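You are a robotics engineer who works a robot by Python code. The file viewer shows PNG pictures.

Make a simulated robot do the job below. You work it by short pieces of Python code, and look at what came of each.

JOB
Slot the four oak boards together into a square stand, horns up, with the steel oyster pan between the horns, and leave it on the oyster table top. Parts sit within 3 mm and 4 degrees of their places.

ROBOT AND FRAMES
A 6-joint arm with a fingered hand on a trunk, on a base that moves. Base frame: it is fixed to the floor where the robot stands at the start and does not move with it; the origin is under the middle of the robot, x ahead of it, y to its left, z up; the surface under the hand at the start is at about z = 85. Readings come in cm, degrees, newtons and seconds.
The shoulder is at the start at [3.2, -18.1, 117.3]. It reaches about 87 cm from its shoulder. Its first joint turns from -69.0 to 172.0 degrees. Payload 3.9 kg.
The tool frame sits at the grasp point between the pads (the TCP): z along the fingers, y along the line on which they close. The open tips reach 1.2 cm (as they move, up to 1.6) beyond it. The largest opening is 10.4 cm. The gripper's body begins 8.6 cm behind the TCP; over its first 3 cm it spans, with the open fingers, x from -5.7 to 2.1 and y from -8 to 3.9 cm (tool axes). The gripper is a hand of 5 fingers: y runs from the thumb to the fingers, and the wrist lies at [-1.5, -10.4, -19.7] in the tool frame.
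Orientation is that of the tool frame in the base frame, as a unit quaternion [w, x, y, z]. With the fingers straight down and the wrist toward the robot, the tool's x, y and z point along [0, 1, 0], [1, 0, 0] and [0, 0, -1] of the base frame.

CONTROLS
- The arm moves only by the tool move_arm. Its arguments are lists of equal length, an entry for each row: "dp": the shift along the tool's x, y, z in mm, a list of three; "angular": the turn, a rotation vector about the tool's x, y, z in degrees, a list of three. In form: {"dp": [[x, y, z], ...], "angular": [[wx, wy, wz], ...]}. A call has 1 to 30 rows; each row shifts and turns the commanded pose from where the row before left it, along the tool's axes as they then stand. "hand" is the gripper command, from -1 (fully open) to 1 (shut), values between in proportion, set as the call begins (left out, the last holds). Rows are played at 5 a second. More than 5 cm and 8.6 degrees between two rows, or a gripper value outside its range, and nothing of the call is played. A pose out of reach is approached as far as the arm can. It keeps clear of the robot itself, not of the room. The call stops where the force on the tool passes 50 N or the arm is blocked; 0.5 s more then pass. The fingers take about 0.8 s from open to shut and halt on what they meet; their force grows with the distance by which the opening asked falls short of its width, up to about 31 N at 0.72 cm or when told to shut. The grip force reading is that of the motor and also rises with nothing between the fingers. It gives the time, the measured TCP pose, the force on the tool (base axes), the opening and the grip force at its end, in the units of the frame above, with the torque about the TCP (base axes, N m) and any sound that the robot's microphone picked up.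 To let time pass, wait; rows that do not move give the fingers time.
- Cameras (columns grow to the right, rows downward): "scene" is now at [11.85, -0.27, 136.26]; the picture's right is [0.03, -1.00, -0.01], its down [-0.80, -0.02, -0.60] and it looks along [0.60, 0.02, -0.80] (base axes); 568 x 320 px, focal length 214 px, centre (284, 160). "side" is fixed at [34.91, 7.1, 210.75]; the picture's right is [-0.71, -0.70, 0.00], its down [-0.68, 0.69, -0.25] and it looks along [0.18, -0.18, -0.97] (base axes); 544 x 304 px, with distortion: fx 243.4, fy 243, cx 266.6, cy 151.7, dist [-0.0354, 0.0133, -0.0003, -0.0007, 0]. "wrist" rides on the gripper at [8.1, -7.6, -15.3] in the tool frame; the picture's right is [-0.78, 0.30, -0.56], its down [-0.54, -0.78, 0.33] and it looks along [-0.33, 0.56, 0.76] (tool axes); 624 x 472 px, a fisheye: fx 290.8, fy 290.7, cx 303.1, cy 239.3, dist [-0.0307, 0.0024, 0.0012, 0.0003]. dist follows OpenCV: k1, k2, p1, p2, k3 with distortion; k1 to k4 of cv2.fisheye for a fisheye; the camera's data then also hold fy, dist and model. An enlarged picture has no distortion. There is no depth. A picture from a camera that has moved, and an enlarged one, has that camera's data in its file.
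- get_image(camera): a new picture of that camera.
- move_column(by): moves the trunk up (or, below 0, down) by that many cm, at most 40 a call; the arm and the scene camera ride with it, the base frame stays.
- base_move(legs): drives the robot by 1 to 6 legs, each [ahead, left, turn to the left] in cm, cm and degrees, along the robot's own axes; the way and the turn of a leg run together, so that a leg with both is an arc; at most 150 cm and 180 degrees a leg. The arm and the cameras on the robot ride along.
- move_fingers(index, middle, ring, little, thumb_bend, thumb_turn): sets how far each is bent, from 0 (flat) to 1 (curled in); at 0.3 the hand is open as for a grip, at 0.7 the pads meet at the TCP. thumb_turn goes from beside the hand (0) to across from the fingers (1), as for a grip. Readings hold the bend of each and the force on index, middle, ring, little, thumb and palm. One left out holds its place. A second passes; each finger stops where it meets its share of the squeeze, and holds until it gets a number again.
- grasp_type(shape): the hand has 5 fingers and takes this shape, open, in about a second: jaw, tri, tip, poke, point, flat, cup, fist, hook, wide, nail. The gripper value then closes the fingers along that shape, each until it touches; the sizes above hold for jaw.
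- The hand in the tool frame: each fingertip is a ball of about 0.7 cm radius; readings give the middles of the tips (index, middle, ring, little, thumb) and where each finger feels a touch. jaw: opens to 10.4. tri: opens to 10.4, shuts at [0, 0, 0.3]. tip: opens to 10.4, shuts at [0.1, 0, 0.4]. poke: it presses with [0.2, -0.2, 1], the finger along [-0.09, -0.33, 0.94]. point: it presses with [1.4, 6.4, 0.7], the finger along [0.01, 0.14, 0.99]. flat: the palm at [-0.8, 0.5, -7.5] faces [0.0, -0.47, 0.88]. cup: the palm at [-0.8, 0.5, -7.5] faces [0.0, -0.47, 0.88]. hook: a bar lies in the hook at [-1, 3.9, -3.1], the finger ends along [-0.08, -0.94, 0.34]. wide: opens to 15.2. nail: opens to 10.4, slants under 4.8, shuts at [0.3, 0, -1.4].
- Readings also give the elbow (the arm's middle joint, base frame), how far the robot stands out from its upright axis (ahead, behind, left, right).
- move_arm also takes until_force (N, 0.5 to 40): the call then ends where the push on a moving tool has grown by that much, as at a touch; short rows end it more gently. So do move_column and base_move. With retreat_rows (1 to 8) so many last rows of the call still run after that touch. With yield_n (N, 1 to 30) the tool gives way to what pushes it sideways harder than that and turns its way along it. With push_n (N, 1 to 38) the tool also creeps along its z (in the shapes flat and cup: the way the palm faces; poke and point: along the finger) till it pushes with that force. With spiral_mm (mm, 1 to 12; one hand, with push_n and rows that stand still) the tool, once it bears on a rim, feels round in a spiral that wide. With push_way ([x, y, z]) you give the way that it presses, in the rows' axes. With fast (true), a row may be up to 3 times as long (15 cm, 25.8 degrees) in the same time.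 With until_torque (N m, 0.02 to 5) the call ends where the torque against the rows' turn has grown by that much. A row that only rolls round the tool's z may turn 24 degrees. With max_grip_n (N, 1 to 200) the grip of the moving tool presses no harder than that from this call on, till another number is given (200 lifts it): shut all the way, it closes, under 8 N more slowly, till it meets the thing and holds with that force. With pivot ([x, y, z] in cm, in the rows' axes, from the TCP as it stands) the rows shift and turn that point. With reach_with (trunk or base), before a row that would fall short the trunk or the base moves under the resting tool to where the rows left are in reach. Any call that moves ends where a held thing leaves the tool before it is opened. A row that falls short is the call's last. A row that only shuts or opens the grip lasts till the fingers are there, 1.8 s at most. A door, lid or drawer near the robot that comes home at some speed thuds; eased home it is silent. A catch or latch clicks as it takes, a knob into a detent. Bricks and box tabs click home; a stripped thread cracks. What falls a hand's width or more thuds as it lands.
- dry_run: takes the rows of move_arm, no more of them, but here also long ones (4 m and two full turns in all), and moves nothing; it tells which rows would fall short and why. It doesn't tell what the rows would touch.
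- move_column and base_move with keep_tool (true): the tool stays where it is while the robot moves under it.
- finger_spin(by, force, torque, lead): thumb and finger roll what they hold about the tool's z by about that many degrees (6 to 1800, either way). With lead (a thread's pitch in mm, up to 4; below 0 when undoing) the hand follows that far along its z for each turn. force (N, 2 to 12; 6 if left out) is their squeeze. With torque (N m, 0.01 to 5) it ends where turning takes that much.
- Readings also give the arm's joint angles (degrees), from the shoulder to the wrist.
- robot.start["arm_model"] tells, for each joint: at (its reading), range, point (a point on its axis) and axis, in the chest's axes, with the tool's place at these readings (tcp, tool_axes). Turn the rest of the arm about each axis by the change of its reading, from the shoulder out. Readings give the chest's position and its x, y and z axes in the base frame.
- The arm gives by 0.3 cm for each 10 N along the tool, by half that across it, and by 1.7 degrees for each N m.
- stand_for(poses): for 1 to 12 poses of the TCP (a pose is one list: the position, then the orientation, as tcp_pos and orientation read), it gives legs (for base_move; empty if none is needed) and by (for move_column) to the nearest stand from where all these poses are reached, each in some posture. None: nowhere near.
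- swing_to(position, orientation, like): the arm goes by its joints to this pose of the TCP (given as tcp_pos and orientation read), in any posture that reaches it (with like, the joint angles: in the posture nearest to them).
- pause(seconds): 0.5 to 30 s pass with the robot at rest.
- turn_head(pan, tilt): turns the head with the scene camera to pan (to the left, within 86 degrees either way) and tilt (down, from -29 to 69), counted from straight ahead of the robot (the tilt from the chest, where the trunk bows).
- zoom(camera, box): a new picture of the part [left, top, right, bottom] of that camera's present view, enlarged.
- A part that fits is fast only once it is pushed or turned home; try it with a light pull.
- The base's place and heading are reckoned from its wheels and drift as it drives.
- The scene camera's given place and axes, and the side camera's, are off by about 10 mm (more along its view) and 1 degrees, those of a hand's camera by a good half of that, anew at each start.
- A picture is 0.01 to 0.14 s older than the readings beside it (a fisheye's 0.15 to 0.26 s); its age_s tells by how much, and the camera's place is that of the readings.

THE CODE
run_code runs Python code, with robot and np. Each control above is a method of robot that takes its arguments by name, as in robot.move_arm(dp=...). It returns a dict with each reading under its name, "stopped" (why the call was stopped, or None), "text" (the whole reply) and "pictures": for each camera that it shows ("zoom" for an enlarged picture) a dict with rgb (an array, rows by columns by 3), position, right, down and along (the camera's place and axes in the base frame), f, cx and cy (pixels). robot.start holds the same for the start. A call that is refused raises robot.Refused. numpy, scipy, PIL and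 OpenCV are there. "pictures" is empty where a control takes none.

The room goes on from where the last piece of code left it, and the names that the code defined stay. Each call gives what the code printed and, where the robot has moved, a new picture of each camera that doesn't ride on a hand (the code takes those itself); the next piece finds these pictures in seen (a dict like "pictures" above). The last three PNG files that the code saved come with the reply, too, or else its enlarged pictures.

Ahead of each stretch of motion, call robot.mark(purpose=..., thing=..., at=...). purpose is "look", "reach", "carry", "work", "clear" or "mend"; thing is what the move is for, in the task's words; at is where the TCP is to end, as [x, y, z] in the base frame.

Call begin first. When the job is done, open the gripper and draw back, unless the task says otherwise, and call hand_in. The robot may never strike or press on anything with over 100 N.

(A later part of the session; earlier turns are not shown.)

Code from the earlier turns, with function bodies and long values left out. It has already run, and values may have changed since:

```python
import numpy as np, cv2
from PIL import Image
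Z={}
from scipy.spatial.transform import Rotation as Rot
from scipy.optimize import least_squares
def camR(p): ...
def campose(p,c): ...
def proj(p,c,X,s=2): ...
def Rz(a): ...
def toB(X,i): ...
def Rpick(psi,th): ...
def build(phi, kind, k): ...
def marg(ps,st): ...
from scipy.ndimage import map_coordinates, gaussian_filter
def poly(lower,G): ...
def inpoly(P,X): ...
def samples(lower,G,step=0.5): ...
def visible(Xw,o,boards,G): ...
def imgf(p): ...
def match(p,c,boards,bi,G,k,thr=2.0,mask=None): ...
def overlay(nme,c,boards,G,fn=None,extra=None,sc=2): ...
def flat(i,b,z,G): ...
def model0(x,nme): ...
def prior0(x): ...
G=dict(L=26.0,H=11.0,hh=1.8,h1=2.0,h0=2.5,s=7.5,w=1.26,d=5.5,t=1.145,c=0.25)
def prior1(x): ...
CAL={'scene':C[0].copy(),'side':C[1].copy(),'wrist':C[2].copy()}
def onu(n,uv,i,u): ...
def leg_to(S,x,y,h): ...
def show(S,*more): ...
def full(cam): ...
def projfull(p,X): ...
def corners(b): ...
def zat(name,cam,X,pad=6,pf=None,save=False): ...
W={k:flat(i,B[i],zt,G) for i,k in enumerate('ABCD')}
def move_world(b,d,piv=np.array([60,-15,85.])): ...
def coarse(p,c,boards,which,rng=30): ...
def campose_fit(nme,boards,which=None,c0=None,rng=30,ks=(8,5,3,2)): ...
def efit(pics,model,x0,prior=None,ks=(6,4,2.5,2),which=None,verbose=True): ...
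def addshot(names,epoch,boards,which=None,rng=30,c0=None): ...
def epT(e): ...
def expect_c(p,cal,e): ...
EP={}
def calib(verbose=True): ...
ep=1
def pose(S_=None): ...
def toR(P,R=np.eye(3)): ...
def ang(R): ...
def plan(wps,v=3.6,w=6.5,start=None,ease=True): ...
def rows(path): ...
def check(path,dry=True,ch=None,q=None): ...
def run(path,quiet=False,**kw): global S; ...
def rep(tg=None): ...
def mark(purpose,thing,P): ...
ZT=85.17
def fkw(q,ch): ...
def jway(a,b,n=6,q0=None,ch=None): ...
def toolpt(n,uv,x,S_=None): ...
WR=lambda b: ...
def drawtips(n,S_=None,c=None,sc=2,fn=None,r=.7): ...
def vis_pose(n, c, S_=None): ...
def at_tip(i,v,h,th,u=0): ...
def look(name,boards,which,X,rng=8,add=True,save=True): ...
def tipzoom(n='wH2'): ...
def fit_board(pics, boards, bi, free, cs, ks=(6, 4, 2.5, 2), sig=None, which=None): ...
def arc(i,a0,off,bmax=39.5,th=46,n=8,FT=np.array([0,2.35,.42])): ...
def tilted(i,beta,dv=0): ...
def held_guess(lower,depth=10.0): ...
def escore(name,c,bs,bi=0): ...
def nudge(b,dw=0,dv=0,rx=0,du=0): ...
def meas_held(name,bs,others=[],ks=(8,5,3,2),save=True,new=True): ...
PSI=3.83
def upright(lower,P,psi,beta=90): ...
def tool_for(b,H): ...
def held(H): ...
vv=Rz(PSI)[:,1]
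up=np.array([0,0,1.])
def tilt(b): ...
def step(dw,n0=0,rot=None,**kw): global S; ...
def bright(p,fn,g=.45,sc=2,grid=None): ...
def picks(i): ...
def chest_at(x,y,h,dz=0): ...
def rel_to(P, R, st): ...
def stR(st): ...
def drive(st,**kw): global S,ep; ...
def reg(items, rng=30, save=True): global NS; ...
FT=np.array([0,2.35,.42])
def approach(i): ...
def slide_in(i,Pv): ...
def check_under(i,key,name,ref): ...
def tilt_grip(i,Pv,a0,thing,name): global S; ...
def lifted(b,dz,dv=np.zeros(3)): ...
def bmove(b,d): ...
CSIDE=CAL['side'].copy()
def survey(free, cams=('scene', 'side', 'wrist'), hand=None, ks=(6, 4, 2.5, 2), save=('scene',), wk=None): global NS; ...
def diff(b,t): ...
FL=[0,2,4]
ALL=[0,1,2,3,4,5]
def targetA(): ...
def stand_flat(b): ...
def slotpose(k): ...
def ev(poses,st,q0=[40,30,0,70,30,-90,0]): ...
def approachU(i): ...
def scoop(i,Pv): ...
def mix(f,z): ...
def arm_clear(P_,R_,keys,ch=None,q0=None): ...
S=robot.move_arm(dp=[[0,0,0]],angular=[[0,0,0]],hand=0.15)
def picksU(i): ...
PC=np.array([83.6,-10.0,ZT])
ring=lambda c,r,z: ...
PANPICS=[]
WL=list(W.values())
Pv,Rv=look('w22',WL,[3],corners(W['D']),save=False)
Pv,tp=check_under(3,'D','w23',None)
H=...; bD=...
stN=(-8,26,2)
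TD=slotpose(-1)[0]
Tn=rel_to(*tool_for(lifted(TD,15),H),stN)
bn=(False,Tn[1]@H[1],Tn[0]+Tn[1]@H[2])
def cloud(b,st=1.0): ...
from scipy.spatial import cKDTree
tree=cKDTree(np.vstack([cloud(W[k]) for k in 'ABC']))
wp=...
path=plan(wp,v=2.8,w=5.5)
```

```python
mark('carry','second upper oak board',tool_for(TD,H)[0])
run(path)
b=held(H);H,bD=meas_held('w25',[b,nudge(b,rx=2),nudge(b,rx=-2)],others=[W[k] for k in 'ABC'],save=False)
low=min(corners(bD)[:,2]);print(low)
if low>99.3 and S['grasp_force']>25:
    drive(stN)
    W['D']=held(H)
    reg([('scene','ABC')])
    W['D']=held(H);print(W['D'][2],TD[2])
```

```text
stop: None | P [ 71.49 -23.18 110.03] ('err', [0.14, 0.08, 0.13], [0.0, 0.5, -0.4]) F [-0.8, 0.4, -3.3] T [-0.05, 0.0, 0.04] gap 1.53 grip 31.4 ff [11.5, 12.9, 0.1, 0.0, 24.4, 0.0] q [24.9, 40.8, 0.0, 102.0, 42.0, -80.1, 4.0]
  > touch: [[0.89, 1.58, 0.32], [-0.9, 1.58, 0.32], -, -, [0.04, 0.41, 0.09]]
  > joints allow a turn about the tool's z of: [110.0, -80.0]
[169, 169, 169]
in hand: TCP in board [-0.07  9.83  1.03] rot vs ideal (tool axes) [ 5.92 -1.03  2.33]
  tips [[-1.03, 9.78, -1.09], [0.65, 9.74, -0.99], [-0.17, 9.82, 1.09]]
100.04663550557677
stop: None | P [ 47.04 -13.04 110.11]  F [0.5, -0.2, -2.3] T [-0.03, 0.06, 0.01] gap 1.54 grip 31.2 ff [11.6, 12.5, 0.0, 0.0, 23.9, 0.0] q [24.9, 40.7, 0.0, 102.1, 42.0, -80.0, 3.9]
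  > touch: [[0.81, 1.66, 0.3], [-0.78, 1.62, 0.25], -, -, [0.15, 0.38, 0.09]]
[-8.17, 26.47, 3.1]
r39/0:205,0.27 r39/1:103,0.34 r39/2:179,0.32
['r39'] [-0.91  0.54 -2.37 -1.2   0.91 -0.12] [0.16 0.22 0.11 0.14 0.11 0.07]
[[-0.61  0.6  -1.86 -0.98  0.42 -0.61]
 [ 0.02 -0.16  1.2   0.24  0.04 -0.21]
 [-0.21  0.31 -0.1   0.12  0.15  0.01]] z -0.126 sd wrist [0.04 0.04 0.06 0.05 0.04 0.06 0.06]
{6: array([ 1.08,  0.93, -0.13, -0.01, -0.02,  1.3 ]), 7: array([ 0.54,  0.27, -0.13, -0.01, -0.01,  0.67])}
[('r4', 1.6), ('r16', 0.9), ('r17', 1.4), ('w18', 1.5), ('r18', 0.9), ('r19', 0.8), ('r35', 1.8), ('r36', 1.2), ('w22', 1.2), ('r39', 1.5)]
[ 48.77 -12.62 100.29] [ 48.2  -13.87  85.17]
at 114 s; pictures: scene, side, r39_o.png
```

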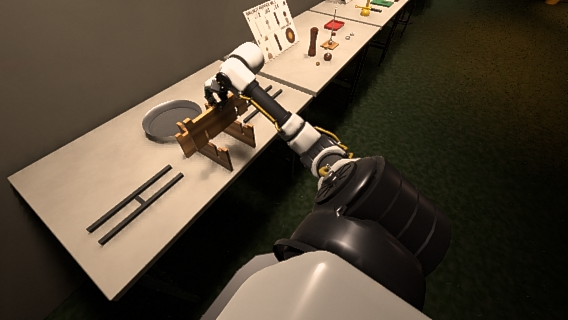

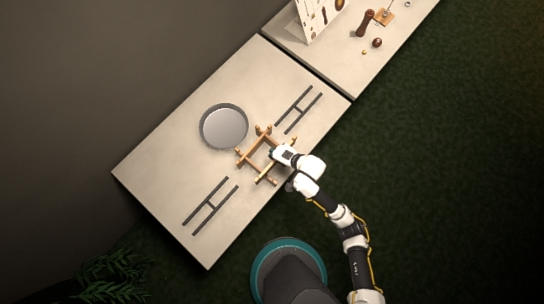

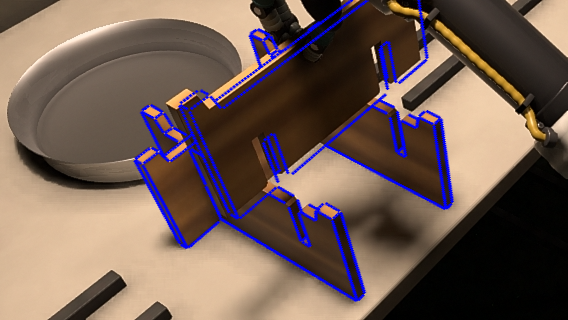

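```python
F4={'D':ALL,'A':FL,'C':FL,'B':FL}
H=survey(F4,hand='D',wk=list('DACB'),save=())
TD=slotpose(-1)[0];print(diff(W['D'],TD),slotpose(-1)[1],diff(W['A'],targetA()))
run(plan([tool_for(lifted(TD,13.4),H),tool_for(lifted(TD,11.7),H)],v=.8,ease=False))
W['D']=held(H)
H=survey(F4,hand='D',wk=list('DACB'),save=('scene','wrist'),ks=(4,2.5,2))
TD=slotpose(-1)[0];print(diff(W['D'],TD),slotpose(-1)[1],diff(W['A'],targetA()))
```

```text
v40sc/3:261,0.36 v40sc/0:193,0.25 v40sc/2:182,0.33 v40sc/1:101,0.31 v41si/3:248,0.34 v41si/0:263,0.31 v41si/2:189,0.40 v41si/1:255,0.28 v42wr/3:240,0.45 v42wr/0:201,0.43 v42wr/2:172,0.42 v42wr/1:75,0.47
moved [ 0.03 -0.16 -0.01  0.05 -1.48  0.26 -0.12 -0.07 -0.04 -0.12 -0.07 -0.05 -0.06  0.12  0.07] sd [0.08 0.03 0.08 0.1  0.07 0.1  0.08 0.08 0.07 0.08 0.09 0.1  0.08 0.09 0.11]
cam [[0.05, 0.05, -0.01, -0.05, -0.0, 0.02], [0.03, -0.0, -0.08, -0.07, -0.01, -0.02], [0.1, -0.1, -0.03, -0.02, 0.04, 0.0]]
([-1.07, 14.96, -0.83], [0.81, -1.98, 1.08]) 15.030364922347863 ([-0.28, 0.0, -0.03], [-0.0, 0.02, 0.0])
stop: None | P [ 46.88 -13.94 106.62] ('err', [-0.15, -0.09, -0.24], [-0.1, 0.0, -0.2]) F [0.0, -0.3, -2.8] T [0.01, 0.02, 0.02] gap 1.54 grip 30.8 ff [11.6, 12.4, 0.1, 0.0, 24.0, 0.0] q [21.1, 43.1, 0.0, 99.0, 46.2, -74.6, 0.9]
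  > touch: [[0.8, 1.69, 0.31], [-0.73, 1.6, 0.28], -, -, [0.15, 0.49, 0.09]]
  > joints allow a turn about the tool's z of: [120.0, -90.0]
v43sc/3:259,0.38 v43sc/0:205,0.25 v43sc/2:185,0.32 v43sc/1:189,0.34 v44si/3:248,0.33 v44si/0:240,0.31 v44si/2:197,0.41 v44si/1:256,0.28 v45wr/3:239,0.44 v45wr/0:219,0.40 v45wr/2:153,0.46 v45wr/1:127,0.43
moved [ 0.09  0.19 -0.13  0.04 -0.03 -0.04  0.09  0.14 -0.01  0.1   0.14  0.    0.13 -0.08 -0.05] sd [0.08 0.03 0.08 0.1  0.07 0.1  0.08 0.08 0.06 0.08 0.08 0.09 0.08 0.08 0.1 ]
cam [[0.0, -0.0, -0.04, -0.0, 0.01, -0.01], [0.02, 0.0, -0.07, -0.0, 0.0, 0.01], [0.08, -0.05, -0.05, 0.0, -0.01, 0.0]]
([0.04, 11.65, 0.12], [0.0, -0.3, 0.06]) 15.028239982158162 ([-0.29, 0.0, -0.03], [-0.0, 0.0, 0.0])
at 115 s; pictures: scene, side, v43sc_o.png, v45wr_o.png
```

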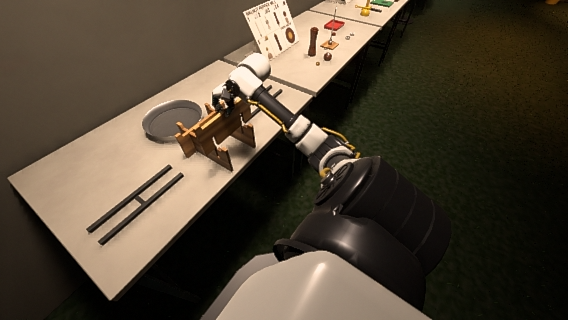

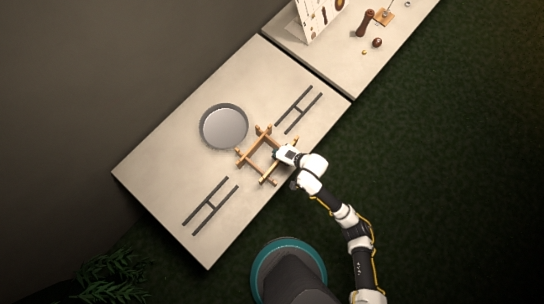

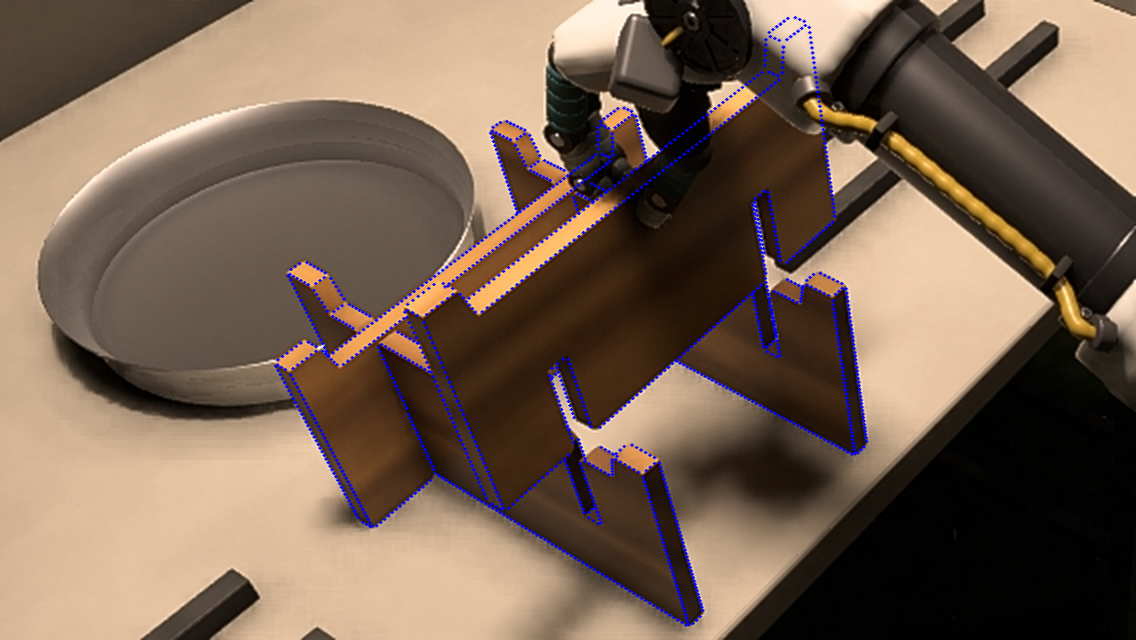

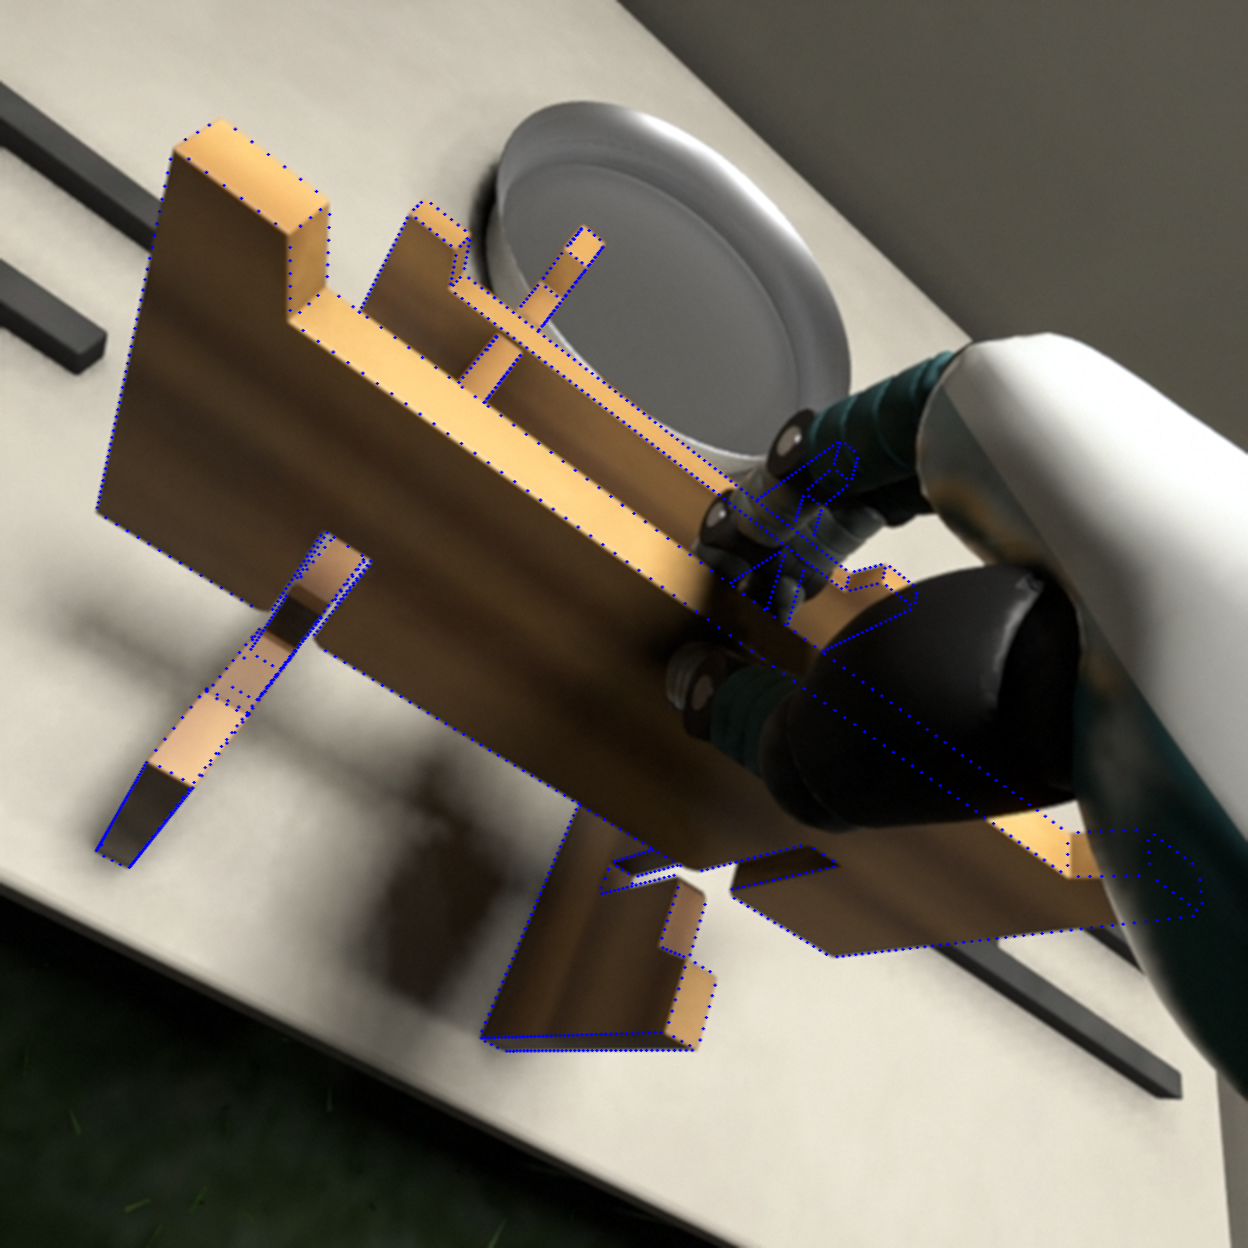

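```python
def square_target():
    b=W['B'];return (False,b[1],b[2]+15*b[1][:,2])
SQ=square_target();print(diff(TD,SQ))
SQo=(False,SQ[1],SQ[2]+.05*SQ[1][:,0])
mark('work','second upper oak board',tool_for(SQ,H)[0])
path=plan([tool_for(lifted(TD,11.3),H),tool_for(lifted(TD,9.5),H)],v=.3,ease=False)
path+=plan([tool_for(lifted(TD,7),H),tool_for(lifted(SQo,2.0),H)],v=.5,ease=False,start=path[-1])[1:]
print(len(path));run(path,until_force=7)
W['D']=held(H)
H=survey(F4,hand='D',wk=list('DACB'),save=('scene',),ks=(5,3,2))
def report():
    print('D vs slots',diff(W['D'],slotpose(-1)[0]),'D vs square',diff(W['D'],square_target()),'A vs C',diff(W['A'],targetA()))
report()
```

```text
([-0.29, 0.0, -0.01], [-0.0, -0.03, 0.0])
25
stop: None | P [ 47.03 -14.17  97.18] ('err', [0.01, 0.08, 0.21], [0.1, -0.0, -0.1]) F [0.3, 0.4, -1.3] T [0.03, 0.01, -0.05] gap 1.45 grip 30.9 ff [13.2, 11.6, 0.0, 0.1, 25.0, 0.0] q [16.7, 37.0, 0.0, 89.7, 43.0, -63.9, -7.2]
  > touch: [[0.86, 1.58, 0.19], [-0.82, 1.55, 0.3], -, -, [0.12, 0.37, 0.19]]
  > joints allow a turn about the tool's z of: [150.0, -70.0]
v46sc/3:189,0.37 v46sc/0:204,0.32 v46sc/2:178,0.36 v46sc/1:223,0.33 v47si/3:219,0.29 v47si/0:247,0.36 v47si/2:229,0.39 v47si/1:258,0.26 v48wr/3:191,0.47 v48wr/0:210,0.52 v48wr/2:131,0.42 v48wr/1:180,0.46
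moved [-0.1  -0.08  0.14  0.33  0.3  -0.98 -0.14  0.11  0.08 -0.09  0.07  0.07  0.04  0.13  0.03] sd [0.08 0.03 0.08 0.1  0.08 0.11 0.08 0.08 0.06 0.08 0.08 0.09 0.08 0.08 0.1 ]
cam [[0.04, 0.05, -0.03, 0.01, 0.05, -0.04], [0.01, 0.08, -0.09, -0.0, 0.06, -0.01], [0.11, -0.07, 0.02, -0.06, -0.0, -0.03]]
D vs slots ([-0.04, 2.13, -0.01], [0.34, 0.06, -1.07]) D vs square ([-0.28, 2.13, -0.04], [0.34, 0.19, -1.07]) A vs C ([-0.33, -0.0, 0.01], [-0.0, 0.02, 0.0])
at 120 s; pictures: scene, side, v46sc_o.png
```

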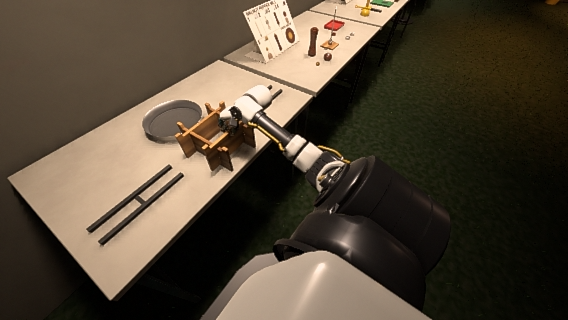

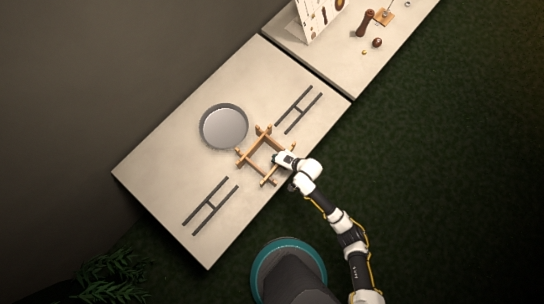

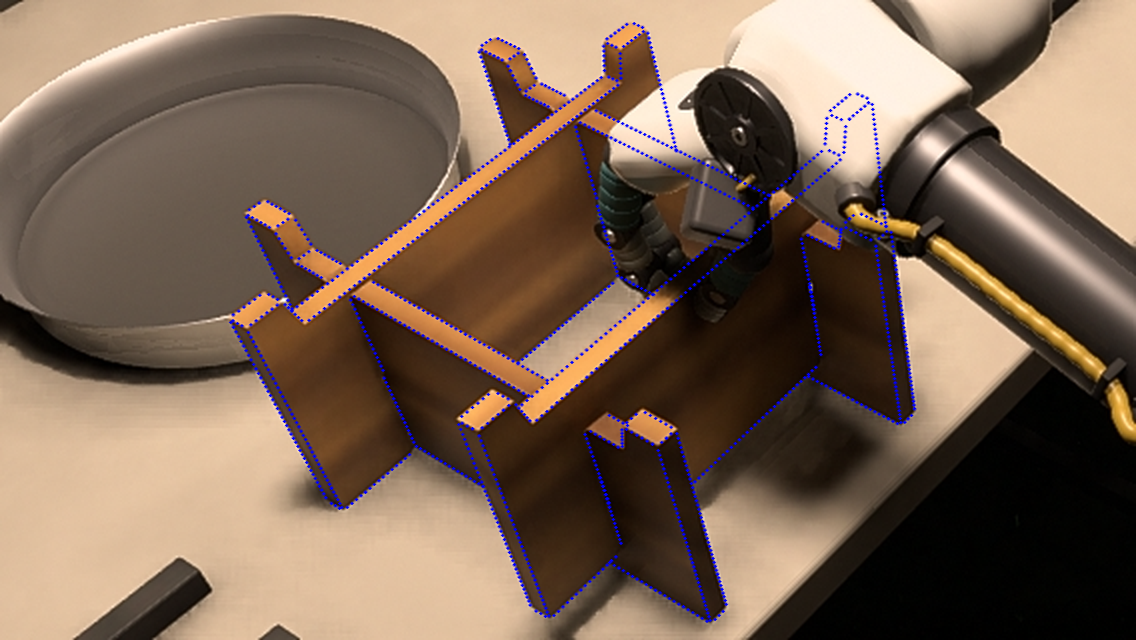

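```python
P,R=pose();du=SQ[1][:,0]
path=plan([(P-1.6*up+.05*du,R)],v=.5,ease=False);path+=plan([(P-2.45*up+.1*du,R)],v=.22,start=path[-1],ease=False)[1:]
run(path,until_force=9)
W['D']=held(H)
H=survey(F4,hand='D',wk=list('DACB'),save=(),ks=(5,3,2));report()
Image.new('RGB',(4,4)).save('none.png')
```

```text
stop: None | P [ 47.33 -14.14  95.14] ('err', [0.29, 0.13, 0.41], [-0.2, -0.2, 0.2]) F [-1.5, 0.5, 3.7] T [0.01, 0.01, -0.01] gap 1.45 grip 30.9 ff [13.4, 11.9, 0.1, 0.1, 26.1, 0.0] q [16.5, 35.4, 0.0, 86.5, 42.5, -61.2, -9.7]
  > touch: [[0.91, 1.68, 0.14], [-0.73, 1.43, 0.23], -, -, [0.09, 0.36, 0.1]]
  > joints allow a turn about the tool's z of: [150.0, -60.0]
v49sc/3:186,0.36 v49sc/0:209,0.28 v49sc/2:179,0.43 v49sc/1:227,0.30 v50si/3:226,0.33 v50si/0:251,0.30 v50si/2:231,0.37 v50si/1:259,0.26 v51wr/3:164,0.43 v51wr/0:183,0.47 v51wr/2:154,0.48 v51wr/1:164,0.47
moved [ 0.18 -0.12  0.17 -0.4   0.03  0.95  0.12  0.09  1.01  0.15  0.11  1.05 -0.   -0.15  0.09] sd [0.08 0.03 0.08 0.1  0.08 0.12 0.08 0.08 0.06 0.08 0.08 0.09 0.08 0.08 0.09]
cam [[0.03, -0.0, -0.04, 0.0, 0.0, -0.03], [0.01, 0.01, -0.12, -0.0, 0.01, -0.03], [0.07, -0.07, -0.02, -0.05, -0.02, 0.06]]
D vs slots ([0.03, -0.04, -0.01], [0.1, 0.13, 0.06]) D vs square ([-0.0, -0.04, -0.01], [0.1, 0.28, 0.06]) A vs C ([-0.08, 0.0, -0.01], [-0.0, -0.02, 0.0])
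at 122 s; pictures: scene, side
```

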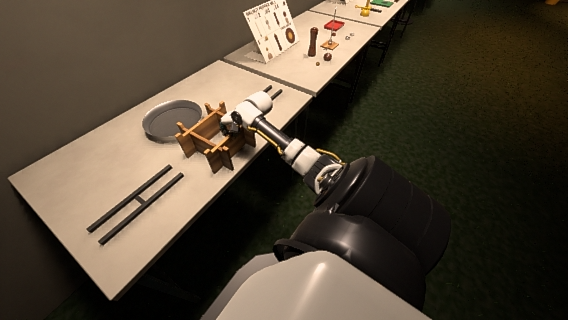

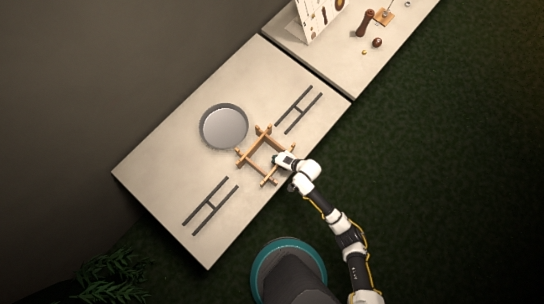

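```python
P,R=pose();n_=R[:,1]*[1,1,0]
mark('clear','second upper oak board',P+8*up)
S=robot.move_arm(dp=[[0,0,0]],angular=[[0,0,0]],hand=0.15);rep()
P,R=pose();run(plan([(P+2.5*up+.7*n_,R),(P+8*up+1.5*n_,R)],v=2.5))
W['D']=stand_flat(W['D']);FF={k:FL for k in 'DACB'}
survey(FF,wk=list('DACB'),save=('scene',),ks=(5,3,2));report()
for cam in ('scene','wrist','side'):
    X=np.vstack([ring(PC,13.2,89.7),ring(PC,12,ZT)]);n='pan1'+cam
    zat(n,cam,X if cam=='side' else np.array([toR(x)[0] for x in X]),pad=3);PANPICS.append((n,CSIDE if cam=='side' else expect_c(Z[n],CAL[cam],EP[ep])))
def edge_pts(p,c,X,T,k,occ=None,thr=2.):
    o,_=campose(p,c);uv=proj(p,c,X,1);d=proj(p,c,X+.1*T,1)-uv;d/=np.linalg.norm(d,axis=1)[:,None];n=np.stack([-d[:,1],d[:,0]],1)
    h,w=p['rgb'].shape[:2];vis=(uv[:,0]>3)&(uv[:,0]<w-3)&(uv[:,1]>3)&(uv[:,1]<h-3)&((X-o)@camR(p)[:,2]>2)
    if occ is not None: vis&=occ
    I=imgf(p);ii=np.where(vis)[0];ss=np.arange(-k-1,k+1.01,.25)
    if len(ii)==0: return ii,np.zeros((0,2)),np.zeros((0,2))
    prof=0
    for e in (-1.5,0,1.5):
        Q=uv[ii,None]+ss[None,:,None]*n[ii,None]+e*d[ii,None]-.5
        prof=prof+np.stack([map_coordinates(I[...,ch],[Q[...,1],Q[...,0]],order=1,mode='nearest') for ch in range(3)],-1)/3
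    gr=np.linalg.norm(prof[:,4:]-prof[:,:-4],axis=2);s2=ss[2:-2]
    pk=np.zeros_like(gr,bool);pk[:,1:-1]=(gr[:,1:-1]>=gr[:,:-2])&(gr[:,1:-1]>gr[:,2:])&(gr[:,1:-1]>thr*2)
    sc=np.where(pk,np.sqrt(gr)*np.exp(-.5*(s2/(.6*k))**2),0);j=sc.argmax(1);ok=sc.max(1)>0;off=np.zeros(len(ii))
    for m in np.where(ok)[0]:
        a=max(0,j[m]-4);b=j[m]+5;ww=np.clip(gr[m,a:b]-.6*gr[m,j[m]],0,None);off[m]=(ww*s2[a:b]).sum()/ww.sum()
    return ii[ok],(uv[ii]+off[:,None]*n[ii])[ok],n[ii][ok]
TH=np.linspace(0,2*np.pi,160,endpoint=False);CS=np.stack([np.cos(TH),np.sin(TH),0*TH],1);CT=np.stack([-np.sin(TH),np.cos(TH),0*TH],1)
PG=np.array([13.12,4.4,11.75,.3])
def pan_pts(x,g):
    Rp=Rot.from_rotvec(np.radians([x[3],x[4],0])).as_matrix()
    return np.vstack([CS*g[0]+[0,0,g[1]],CS*g[2]+[0,0,g[3]]])@Rp.T+x[:3],np.vstack([CT,CT])@Rp.T,Rp
def pan_vis(x,g,o):
    X,T,Rp=pan_pts(x,g);v=visible(X,o,list(W.values()),G);Xl=(X-x[:3])@Rp;ol=(o-x[:3])@Rp
    lam=(g[1]-Xl[160:,2])/(ol[2]-Xl[160:,2]);Q=Xl[160:]+lam[:,None]*(ol-Xl[160:]);v[160:]&=np.hypot(Q[:,0],Q[:,1])<g[0]-.3
    return v
def pan_fit(pics,x0,free,geo=False,ks=(8,5,3,2),camsd=.07,save=()):
    x0=np.array(x0,float);nf=len(free);y=np.zeros(nf+4+6*len(pics))
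    def un(y):
        x=x0.copy();x[free]+=y[:nf];return x,PG+y[nf:nf+4],[c+y[nf+4+6*i:nf+10+6*i] for i,(n,c) in enumerate(pics)]
    for k in ks:
        x,g,cs=un(y);X,T,_=pan_pts(x,g);M=[edge_pts(Z[n],c,X,T,k,pan_vis(x,g,campose(Z[n],c)[0])) for (n,_),c in zip(pics,cs)]
        def f(y):
            x,g,cs=un(y);X,T,_=pan_pts(x,g);r=[]
            for (n,_),c,(ii,q,nn) in zip(pics,cs,M):
                e=((proj(Z[n],c,X[ii],1)-q)*nn).sum(1);sc=max(.5,k/4);r.append(np.sign(e)*np.sqrt(np.log1p((e/sc)**2))*sc/1.5)
            return np.concatenate(r+[y[:nf]/10,y[nf:nf+4]/(1 if geo else .001),y[nf+4:]/camsd])
        s=least_squares(f,y,max_nfev=15);y=s.x
    x,g,cs=un(y);o=0;txt=[]
    for (n,_),(ii,q,nn) in zip(pics,M): txt.append('%s:%d,%.2f'%(n,len(ii),1.5*np.sqrt(np.mean(s.fun[o:o+len(ii)]**2))));o+=len(ii)
    print(' '.join(txt));print('pan',x,g,'sd',np.sqrt(np.diag(np.linalg.pinv(s.jac.T@s.jac)))[:nf])
    for (n,_),c in zip(pics,cs):
        if n in save or Z[n]['cam'] in save: overlay(n,c,list(W.values()),G,extra=pan_pts(x,g)[0][pan_vis(x,g,campose(Z[n],c)[0])])
    return x,g
PX,PG=pan_fit(PANPICS,[83.6,-10,ZT,0,0],[0,1],geo=True,save=('pan0wrist','pan1scene'))
```

```text
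stop: None | P [ 47.15 -14.35  95.07]  F [0.5, 0.4, 0.2] T [-0.02, 0.01, 0.03] gap 4.51 grip 0.0 ff [0.0, 0.0, 0.1, 0.0, 0.0, 0.0] q [16.5, 35.4, 0.0, 86.5, 42.6, -61.3, -9.7]
  > mean force: [-0.21, 0.15, 0.42]
  > joints allow a turn about the tool's z of: [150.0, -60.0]
stop: None | P [ 48.67 -14.09 102.82] ('err', [0.05, 0.02, -0.25], [0.0, 0.0, 0.0]) F [0.2, -0.5, -0.5] T [0.01, -0.01, 0.03] gap 4.5 grip 0.0 ff [0.0, 0.0, 0.0, 0.0, 0.1, 0.1] q [23.0, 37.9, 0.0, 91.3, 43.3, -71.3, -5.4]
  > joints allow a turn about the tool's z of: [150.0, -70.0]
v52sc/3:228,0.29 v52sc/0:207,0.28 v52sc/2:194,0.34 v52sc/1:217,0.37 v53si/3:224,0.34 v53si/0:252,0.30 v53si/2:178,0.39 v53si/1:257,0.25 v54wr/3:201,0.45 v54wr/0:202,0.42 v54wr/2:175,0.44 v54wr/1:197,0.46
moved [-0.01  0.1   0.01 -0.1   0.   -0.08 -0.09  0.   -0.07  0.01  0.09 -0.  ] sd [0.08 0.08 0.07 0.08 0.08 0.06 0.08 0.08 0.09 0.08 0.08 0.09]
cam [[0.05, 0.0, -0.06, -0.02, 0.04, -0.03], [0.05, 0.03, -0.12, -0.02, 0.03, -0.01], [0.1, -0.1, -0.01, -0.03, 0.0, 0.01]]
D vs slots ([0.03, -0.0, 0.0], [-0.0, 0.1, 0.0]) D vs square ([-0.02, 0.0, -0.0], [-0.0, 0.3, 0.0]) A vs C ([-0.11, 0.0, -0.01], [-0.0, -0.02, 0.0])
pan0scene:243,0.40 pan0wrist:274,0.34 pan0side:270,0.32 pan1scene:219,0.38 pan1wrist:193,0.44 pan1side:270,0.32
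pan [83.41 -9.81 85.17  0.    0.  ] [13.14  4.52 11.84  0.43] sd [0.06 0.05]
at 126 s; pictures: scene, side, v52sc_o.png, pan0wrist_o.png, pan1scene_o.png
```

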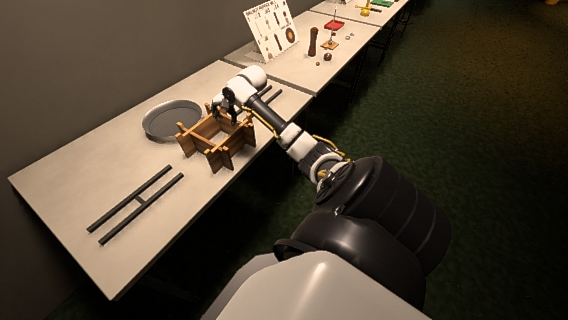

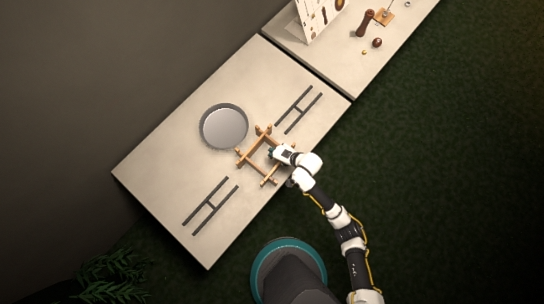

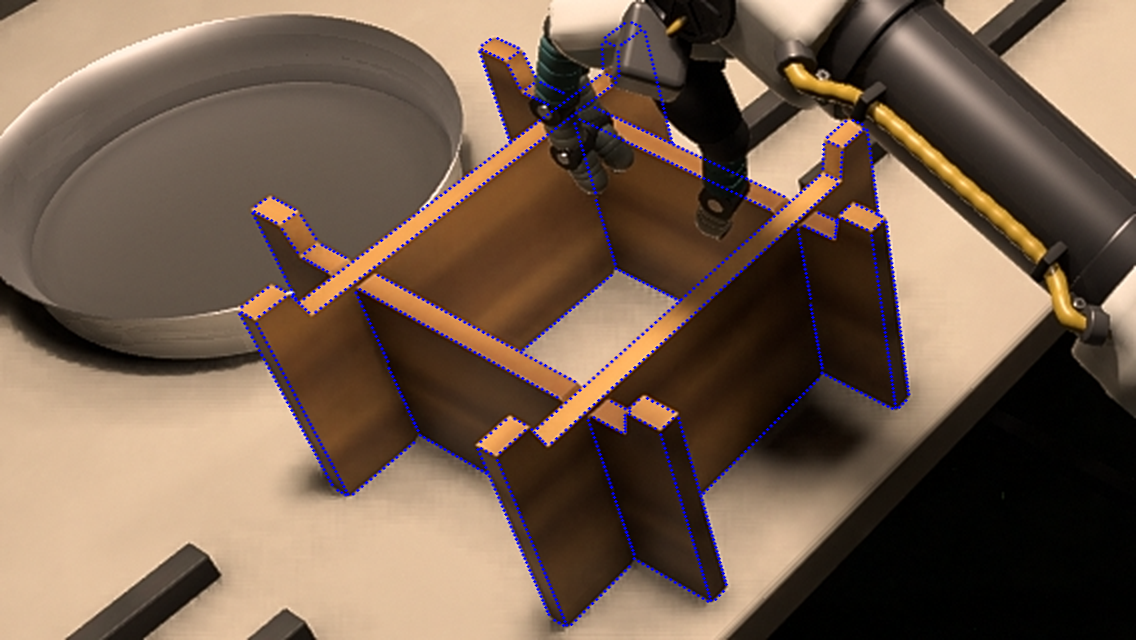

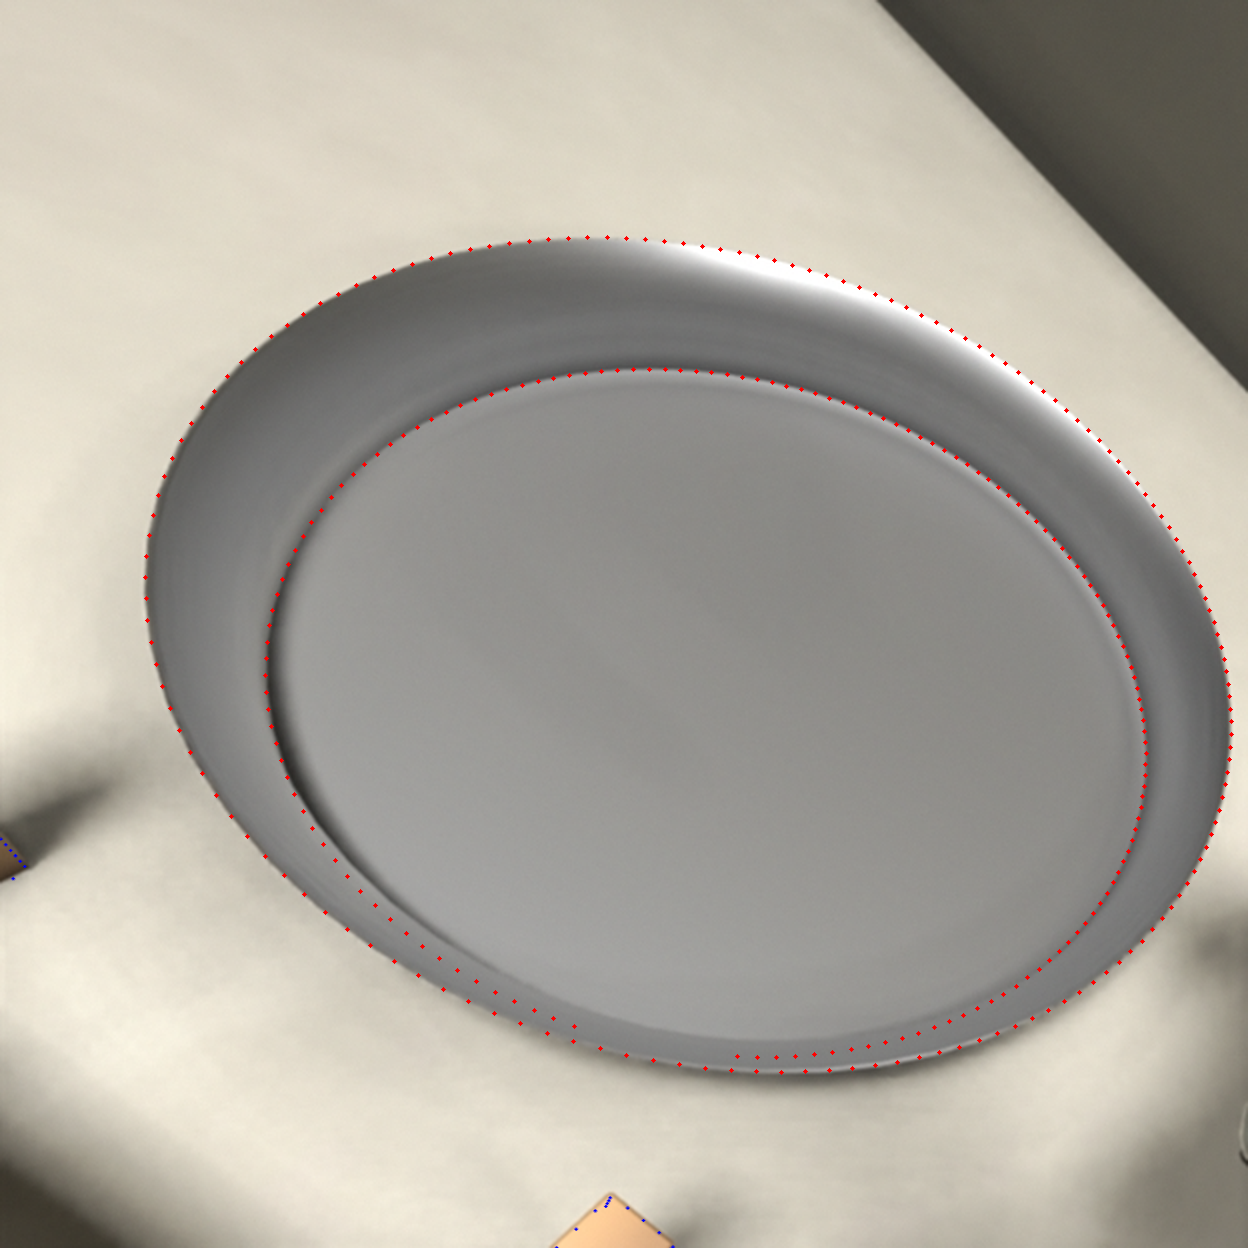

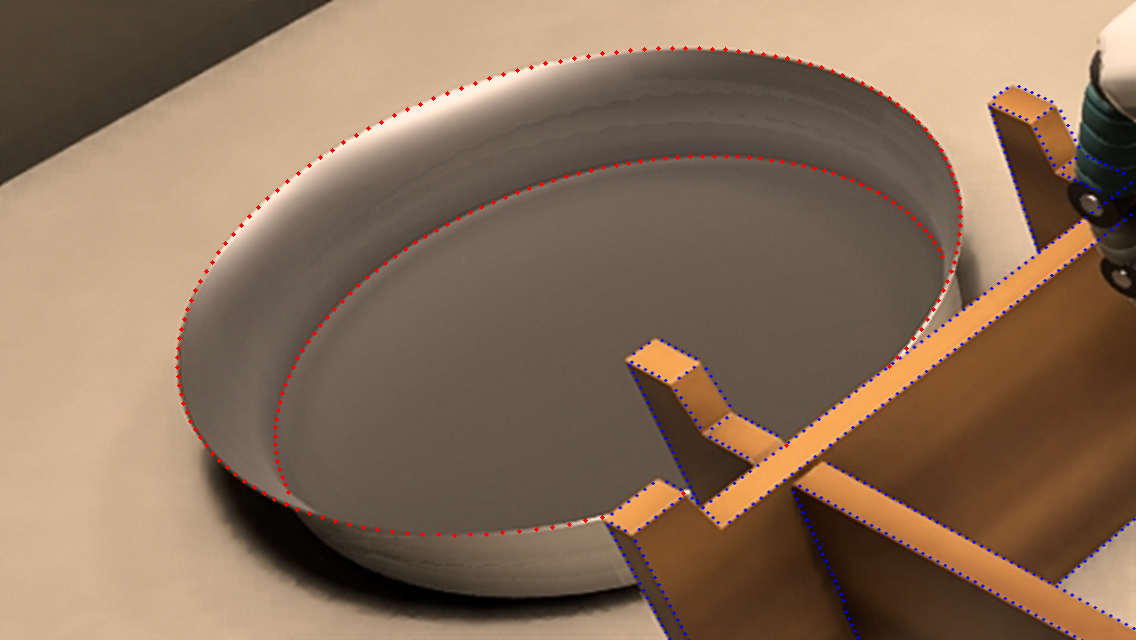

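```python
# wall profile: the largest radius at each height that stays inside the pan's outline in two pictures
def sil_r(n,c,uvs,hs):
    out=[]
    for uv in uvs:
        o,R_=campose(Z[n],c);d=R_@np.array([(uv[0]/2-Z[n]['cx'])/Z[n]['f'],(uv[1]/2-Z[n]['cy'])/Z[n]['f'],1])
        out.append([np.linalg.norm((o+d*(ZT+h-o[2])/d[2])[:2]-PX[:2]) for h in hs])
    return np.min(out,0)
hs=np.arange(0,4.6,.5);c=expect_c(Z['scP'],CAL['scene'],EP[0])
print(hs);print(sil_r('scP',c,[(227,378),(228,398),(236,425),(258,462),(310,513),(400,562),(590,591),(780,546),(845,488),(866,455),(871,443),(200,320),(213,347)],hs))
def stand_centre(): return np.mean([W[k][2] for k in 'ABCD'],0)+11*up
CEN=stand_centre();print(CEN)
def pan_grip(c,az,rho=12.85,h=.95,th=44):
    R=Rpick(az-90,th);return np.array(c[:3])+rho*Rz(az)[:,0]+h*up-R@FT,R
def pk(az):
    P_,R_=pan_grip(PX,az);return [(P_-5*R_[:,2]+up,R_),(P_,R_),(P_+14*up-[4,0,0],R_)]
def pl(az,th=44): return [pan_grip(CEN+dz*up,az,th=th) for dz in (0,3.5)]
q0=[40,20,0,50,10,-85,-90]
for h in (20,30,40):
    print('pick',h,[[ev(pk(125),(x,y,h),q0)[0] for y in (0,10,20,30,40)] for x in (4,8,11)])
for h in (20,30,40):
    print('place',h,[[ev(pl(94),(x,y,h),q0)[0] for y in (0,10,20,30,40)] for x in (-16,-10,-4,4)])
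```

```text
[0.  0.5 1.  1.5 2.  2.5 3.  3.5 4.  4.5]
[11.33 11.76 11.89 11.95 12.05 12.19 12.37 12.58 12.83 13.12]
[ 55.59 -13.6   96.17]
pick 20 [[-42, -33, -23, -24, -26], [-37, -21, -20, -20, -21], [-21, 3, 0, 2, 7]]
pick 30 [[-28, -34, -20, -21, -24], [-22, 1, 1, 7, -3], [1, -2, -2, 7, 25]]
pick 40 [[-21, 3, 6, 10, -22], [0, -2, 7, -20, -28], [-4, -5, 10, -25, -31]]
place 20 [[-24, -23, -22, -30, -24], [-20, 10, 7, 10, 13], [3, -1, -3, -1, 5], [-5, -11, -13, -7, 9]]
place 30 [[-22, -20, 7, -7, -27], [7, 2, 1, 5, 13], [-3, -7, -6, 3, 20], [-12, -17, -10, -20, -28]]
place 40 [[2, 9, 9, 14, -20], [0, -2, 2, 17, -20], [-9, -9, 8, -25, -31], [-18, -13, -23, -31, -39]]
at 126 s; pictures: none, as the robot has not moved
```

```python
def pk(az):
    P_,R_=pan_grip(PX,az);return [(P_-5*R_[:,2]+up,R_),(P_,R_),(P_+14*up-[2,0,0],R_)]
res=[]
for az in (120,130):
    ps=pk(az)
    for x in (6,8,10):
        for y in (24,30,36,42):
            for h in (24,28,32,36):
                res.append((ev(ps,(x,y,h),q0)[0],az,x,y,h))
print(sorted(res)[::-1][:14])
res=[]
for az in (94,104):
    ps=pl(az)+pl(az,36)[:1]+pl(az,52)[:1]
    for x in (-12,-8,-4):
        for y in (30,36,42):
            for h in (26,30,34,38):
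                res.append((ev(ps,(x,y,h),q0)[0],az,x,y,h))
print(sorted(res)[::-1][:14])
```

```text
[(30, 130, 10, 42, 32), (29, 130, 8, 36, 36), (23, 130, 10, 30, 36), (22, 130, 10, 36, 32), (22, 120, 10, 36, 36), (21, 130, 6, 36, 36), (20, 120, 10, 42, 36), (19, 130, 10, 42, 28), (18, 130, 8, 30, 36), (17, 130, 8, 36, 32), (17, 120, 8, 36, 36), (15, 130, 6, 30, 36), (14, 130, 10, 42, 24), (14, 130, 8, 42, 32)]
[(31, 104, -12, 42, 38), (23, 104, -12, 36, 38), (21, 104, -8, 42, 30), (21, 104, -8, 36, 34), (21, 104, -12, 42, 34), (20, 94, -8, 42, 34), (20, 94, -8, 36, 38), (20, 94, -12, 42, 38), (19, 104, -4, 42, 26), (18, 94, -4, 42, 30), (16, 94, -12, 36, 38), (15, 104, -12, 42, 30), (15, 104, -12, 36, 34), (14, 104, -12, 42, 26)]
at 126 s; pictures: none, as the robot has not moved
```

```python
AZ=128
mark('reach','steel oyster pan',pan_grip(PX,AZ)[0])
drive((7.5,37,34))
Image.fromarray(full('wrist')['rgb']).save('w.png')
```

```text
stop: None | P [ 77.24  31.87 102.73]  F [-0.4, -0.7, -0.5] T [0.02, 0.0, 0.01] gap 4.5 grip 0.1 ff [0.0, 0.0, 0.0, 0.0, 0.1, 0.0] q [22.6, 38.2, 0.0, 91.6, 43.5, -71.1, -5.3]
[7.34, 36.46, 35.0]
at 128 s; pictures: scene, side, w.png
```

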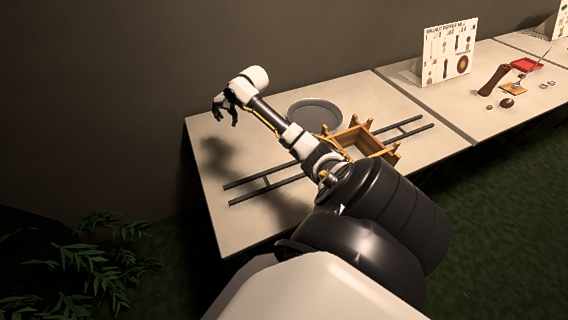

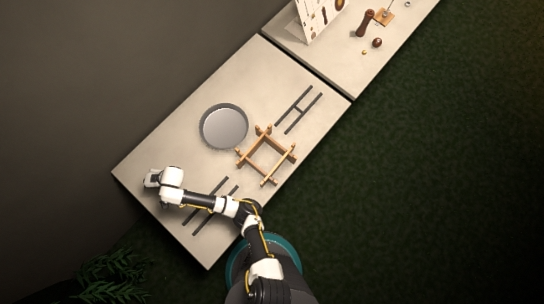

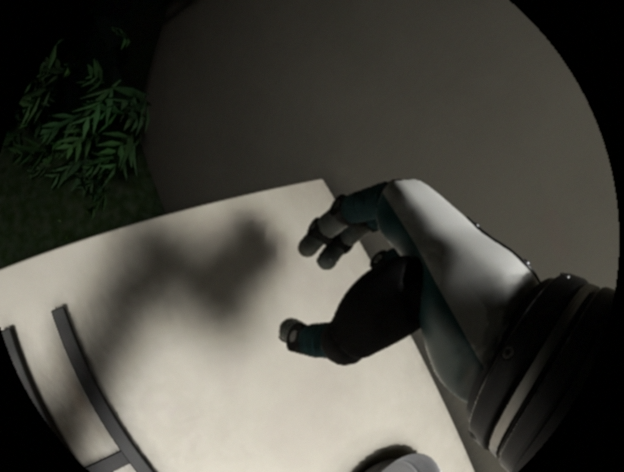

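```python
reg([('scene','ABCD')])
Pg,Rg=pan_grip(PX,AZ);Ppre=Pg-4.0*Rg[:,2]+.5*up
P,R=pose();print(P,Ppre)
HP=np.array([[x,y,z] for x in(-5.7,2.2) for y in(-7,4.2) for z in(-8,-12)]+[[1.7,4.3,-3.8],[1.7,2.9,0],[1.2,-3,0],[1.2,-4.5,-2.5],[2.5,-5.5,-6]]+[[8.1+a,-7.6+b,-15.3+c] for a in(-2.5,2.5) for b in(-2.5,2.5) for c in(-3,1.5)])
tree=cKDTree(np.vstack([cloud(W[k],.5) for k in 'ABCD']))
wp=[(np.array([75.5,19,100.]),Rpick(-12,72)),(Ppre-3*Rg[:,2]+1.0*up,Rpick(AZ-90-6,48)),(Ppre,Rg)]
path=plan(wp,v=2.8,w=6);check(path)
print([round(float(tree.query(HP@r.T+p)[0].min()),1) for p,r in path+[(Pg,Rg)]]);print(arm_clear(Pg,Rg,'ABCD'))
```

```text
r55/0:144,0.40 r55/1:182,0.35 r55/2:183,0.30 r55/3:173,0.51
['r55'] [-0.67  0.45 -2.01 -1.03  1.22  0.32] [0.16 0.21 0.11 0.13 0.11 0.07]
[[-0.61  0.6  -1.86 -0.99  0.42 -0.62]
 [ 0.02 -0.16  1.21  0.24  0.04 -0.21]
 [-0.21  0.31 -0.1   0.12  0.14  0.01]] z -0.13 sd wrist [0.04 0.04 0.06 0.05 0.04 0.06 0.06]
{7: array([ 0.54,  0.27, -0.13, -0.01, -0.01,  0.67]), 8: array([ 1.03,  0.95, -0.13,  0.  , -0.  ,  1.22])}
[('r16', 0.9), ('r17', 1.4), ('w18', 1.5), ('r18', 0.9), ('r19', 0.8), ('r35', 1.7), ('r36', 1.2), ('w22', 1.2), ('r39', 1.4), ('r55', 0.6)]
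[ 77.18  31.03 102.72] [74.54  1.53 91.38]
rows 20 margins [35, 36, 39, 35, 31, 27, 24, 21, 18, 16, 15, 14, 13, 13, 14, 15, 16, 19, 22, 26, 28] end q [  19.   46.    0.   64.   35.  -86. -112.] elbow [ 41.   8. 114.]
every row is in reach
fingertips at the last pose, as now bent (base frame): [[73.5, 3.8, 88.9], [74.9, 5.0, 89.0], [75.1, 7.3, 95.6], [75.7, 8.4, 96.2], [76.8, 1.2, 93.3]]
[27.9, 27.7, 27.4, 27.2, 26.9, 25.6, 24.2, 22.9, 21.5, 20.2, 18.7, 17.2, 15.7, 14.4, 12.9, 11.2, 9.8, 8.6, 7.8, 7.5, 6.7, 3.9]
(np.float64(15.0), np.float64(21.5), array([ 43.,  12., 115.]), 23)
at 128 s; pictures: scene, side, r55_o.png
```

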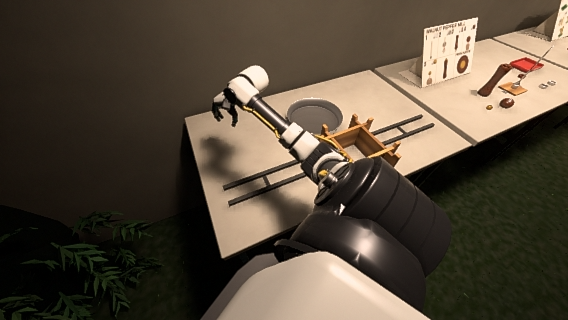

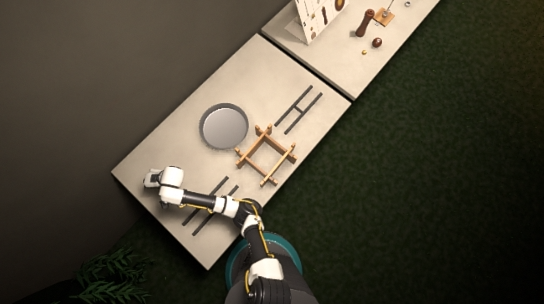

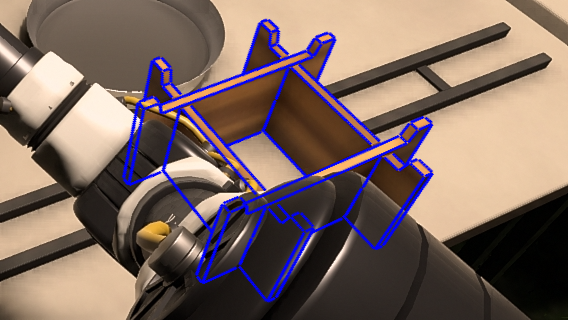

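```python
run(path,hand=0.37)
def pan_pic(n,cam,x):
    X=pan_pts(x,PG)[0];zat(n,cam,X if cam=='side' else np.array([toR(v)[0] for v in X]),pad=4)
    return n,(CSIDE if cam=='side' else expect_c(Z[n],CAL[cam],EP[ep]))
pp=pan_pic('p1','wrist',PX)
PXw,_=pan_fit([pp],PX,[0,1,2],camsd=.01,save=('wrist',));print(PXw-PX)
```

```text
stop: None | P [74.46  1.62 91.53] ('err', [-0.08, 0.09, 0.15], [-0.1, -0.1, 0.2]) F [-1.0, 0.0, 0.1] T [-0.02, 0.02, -0.04] gap 3.09 grip 0.1 ff [0.0, 0.0, 0.1, 0.0, 0.0, 0.1] q [17.0, 46.7, 0.0, 67.0, 35.3, -87.5, -110.6]
  > joints allow a turn about the tool's z of: [260.0, -70.0]
p1:260,0.43
pan [83.5  -9.35 85.26  0.    0.  ] [13.14  4.52 11.84  0.43] sd [0.03 0.03 0.03]
[0.09 0.46 0.09 0.   0.  ]
at 133 s; pictures: scene, side, p1_o.png
```

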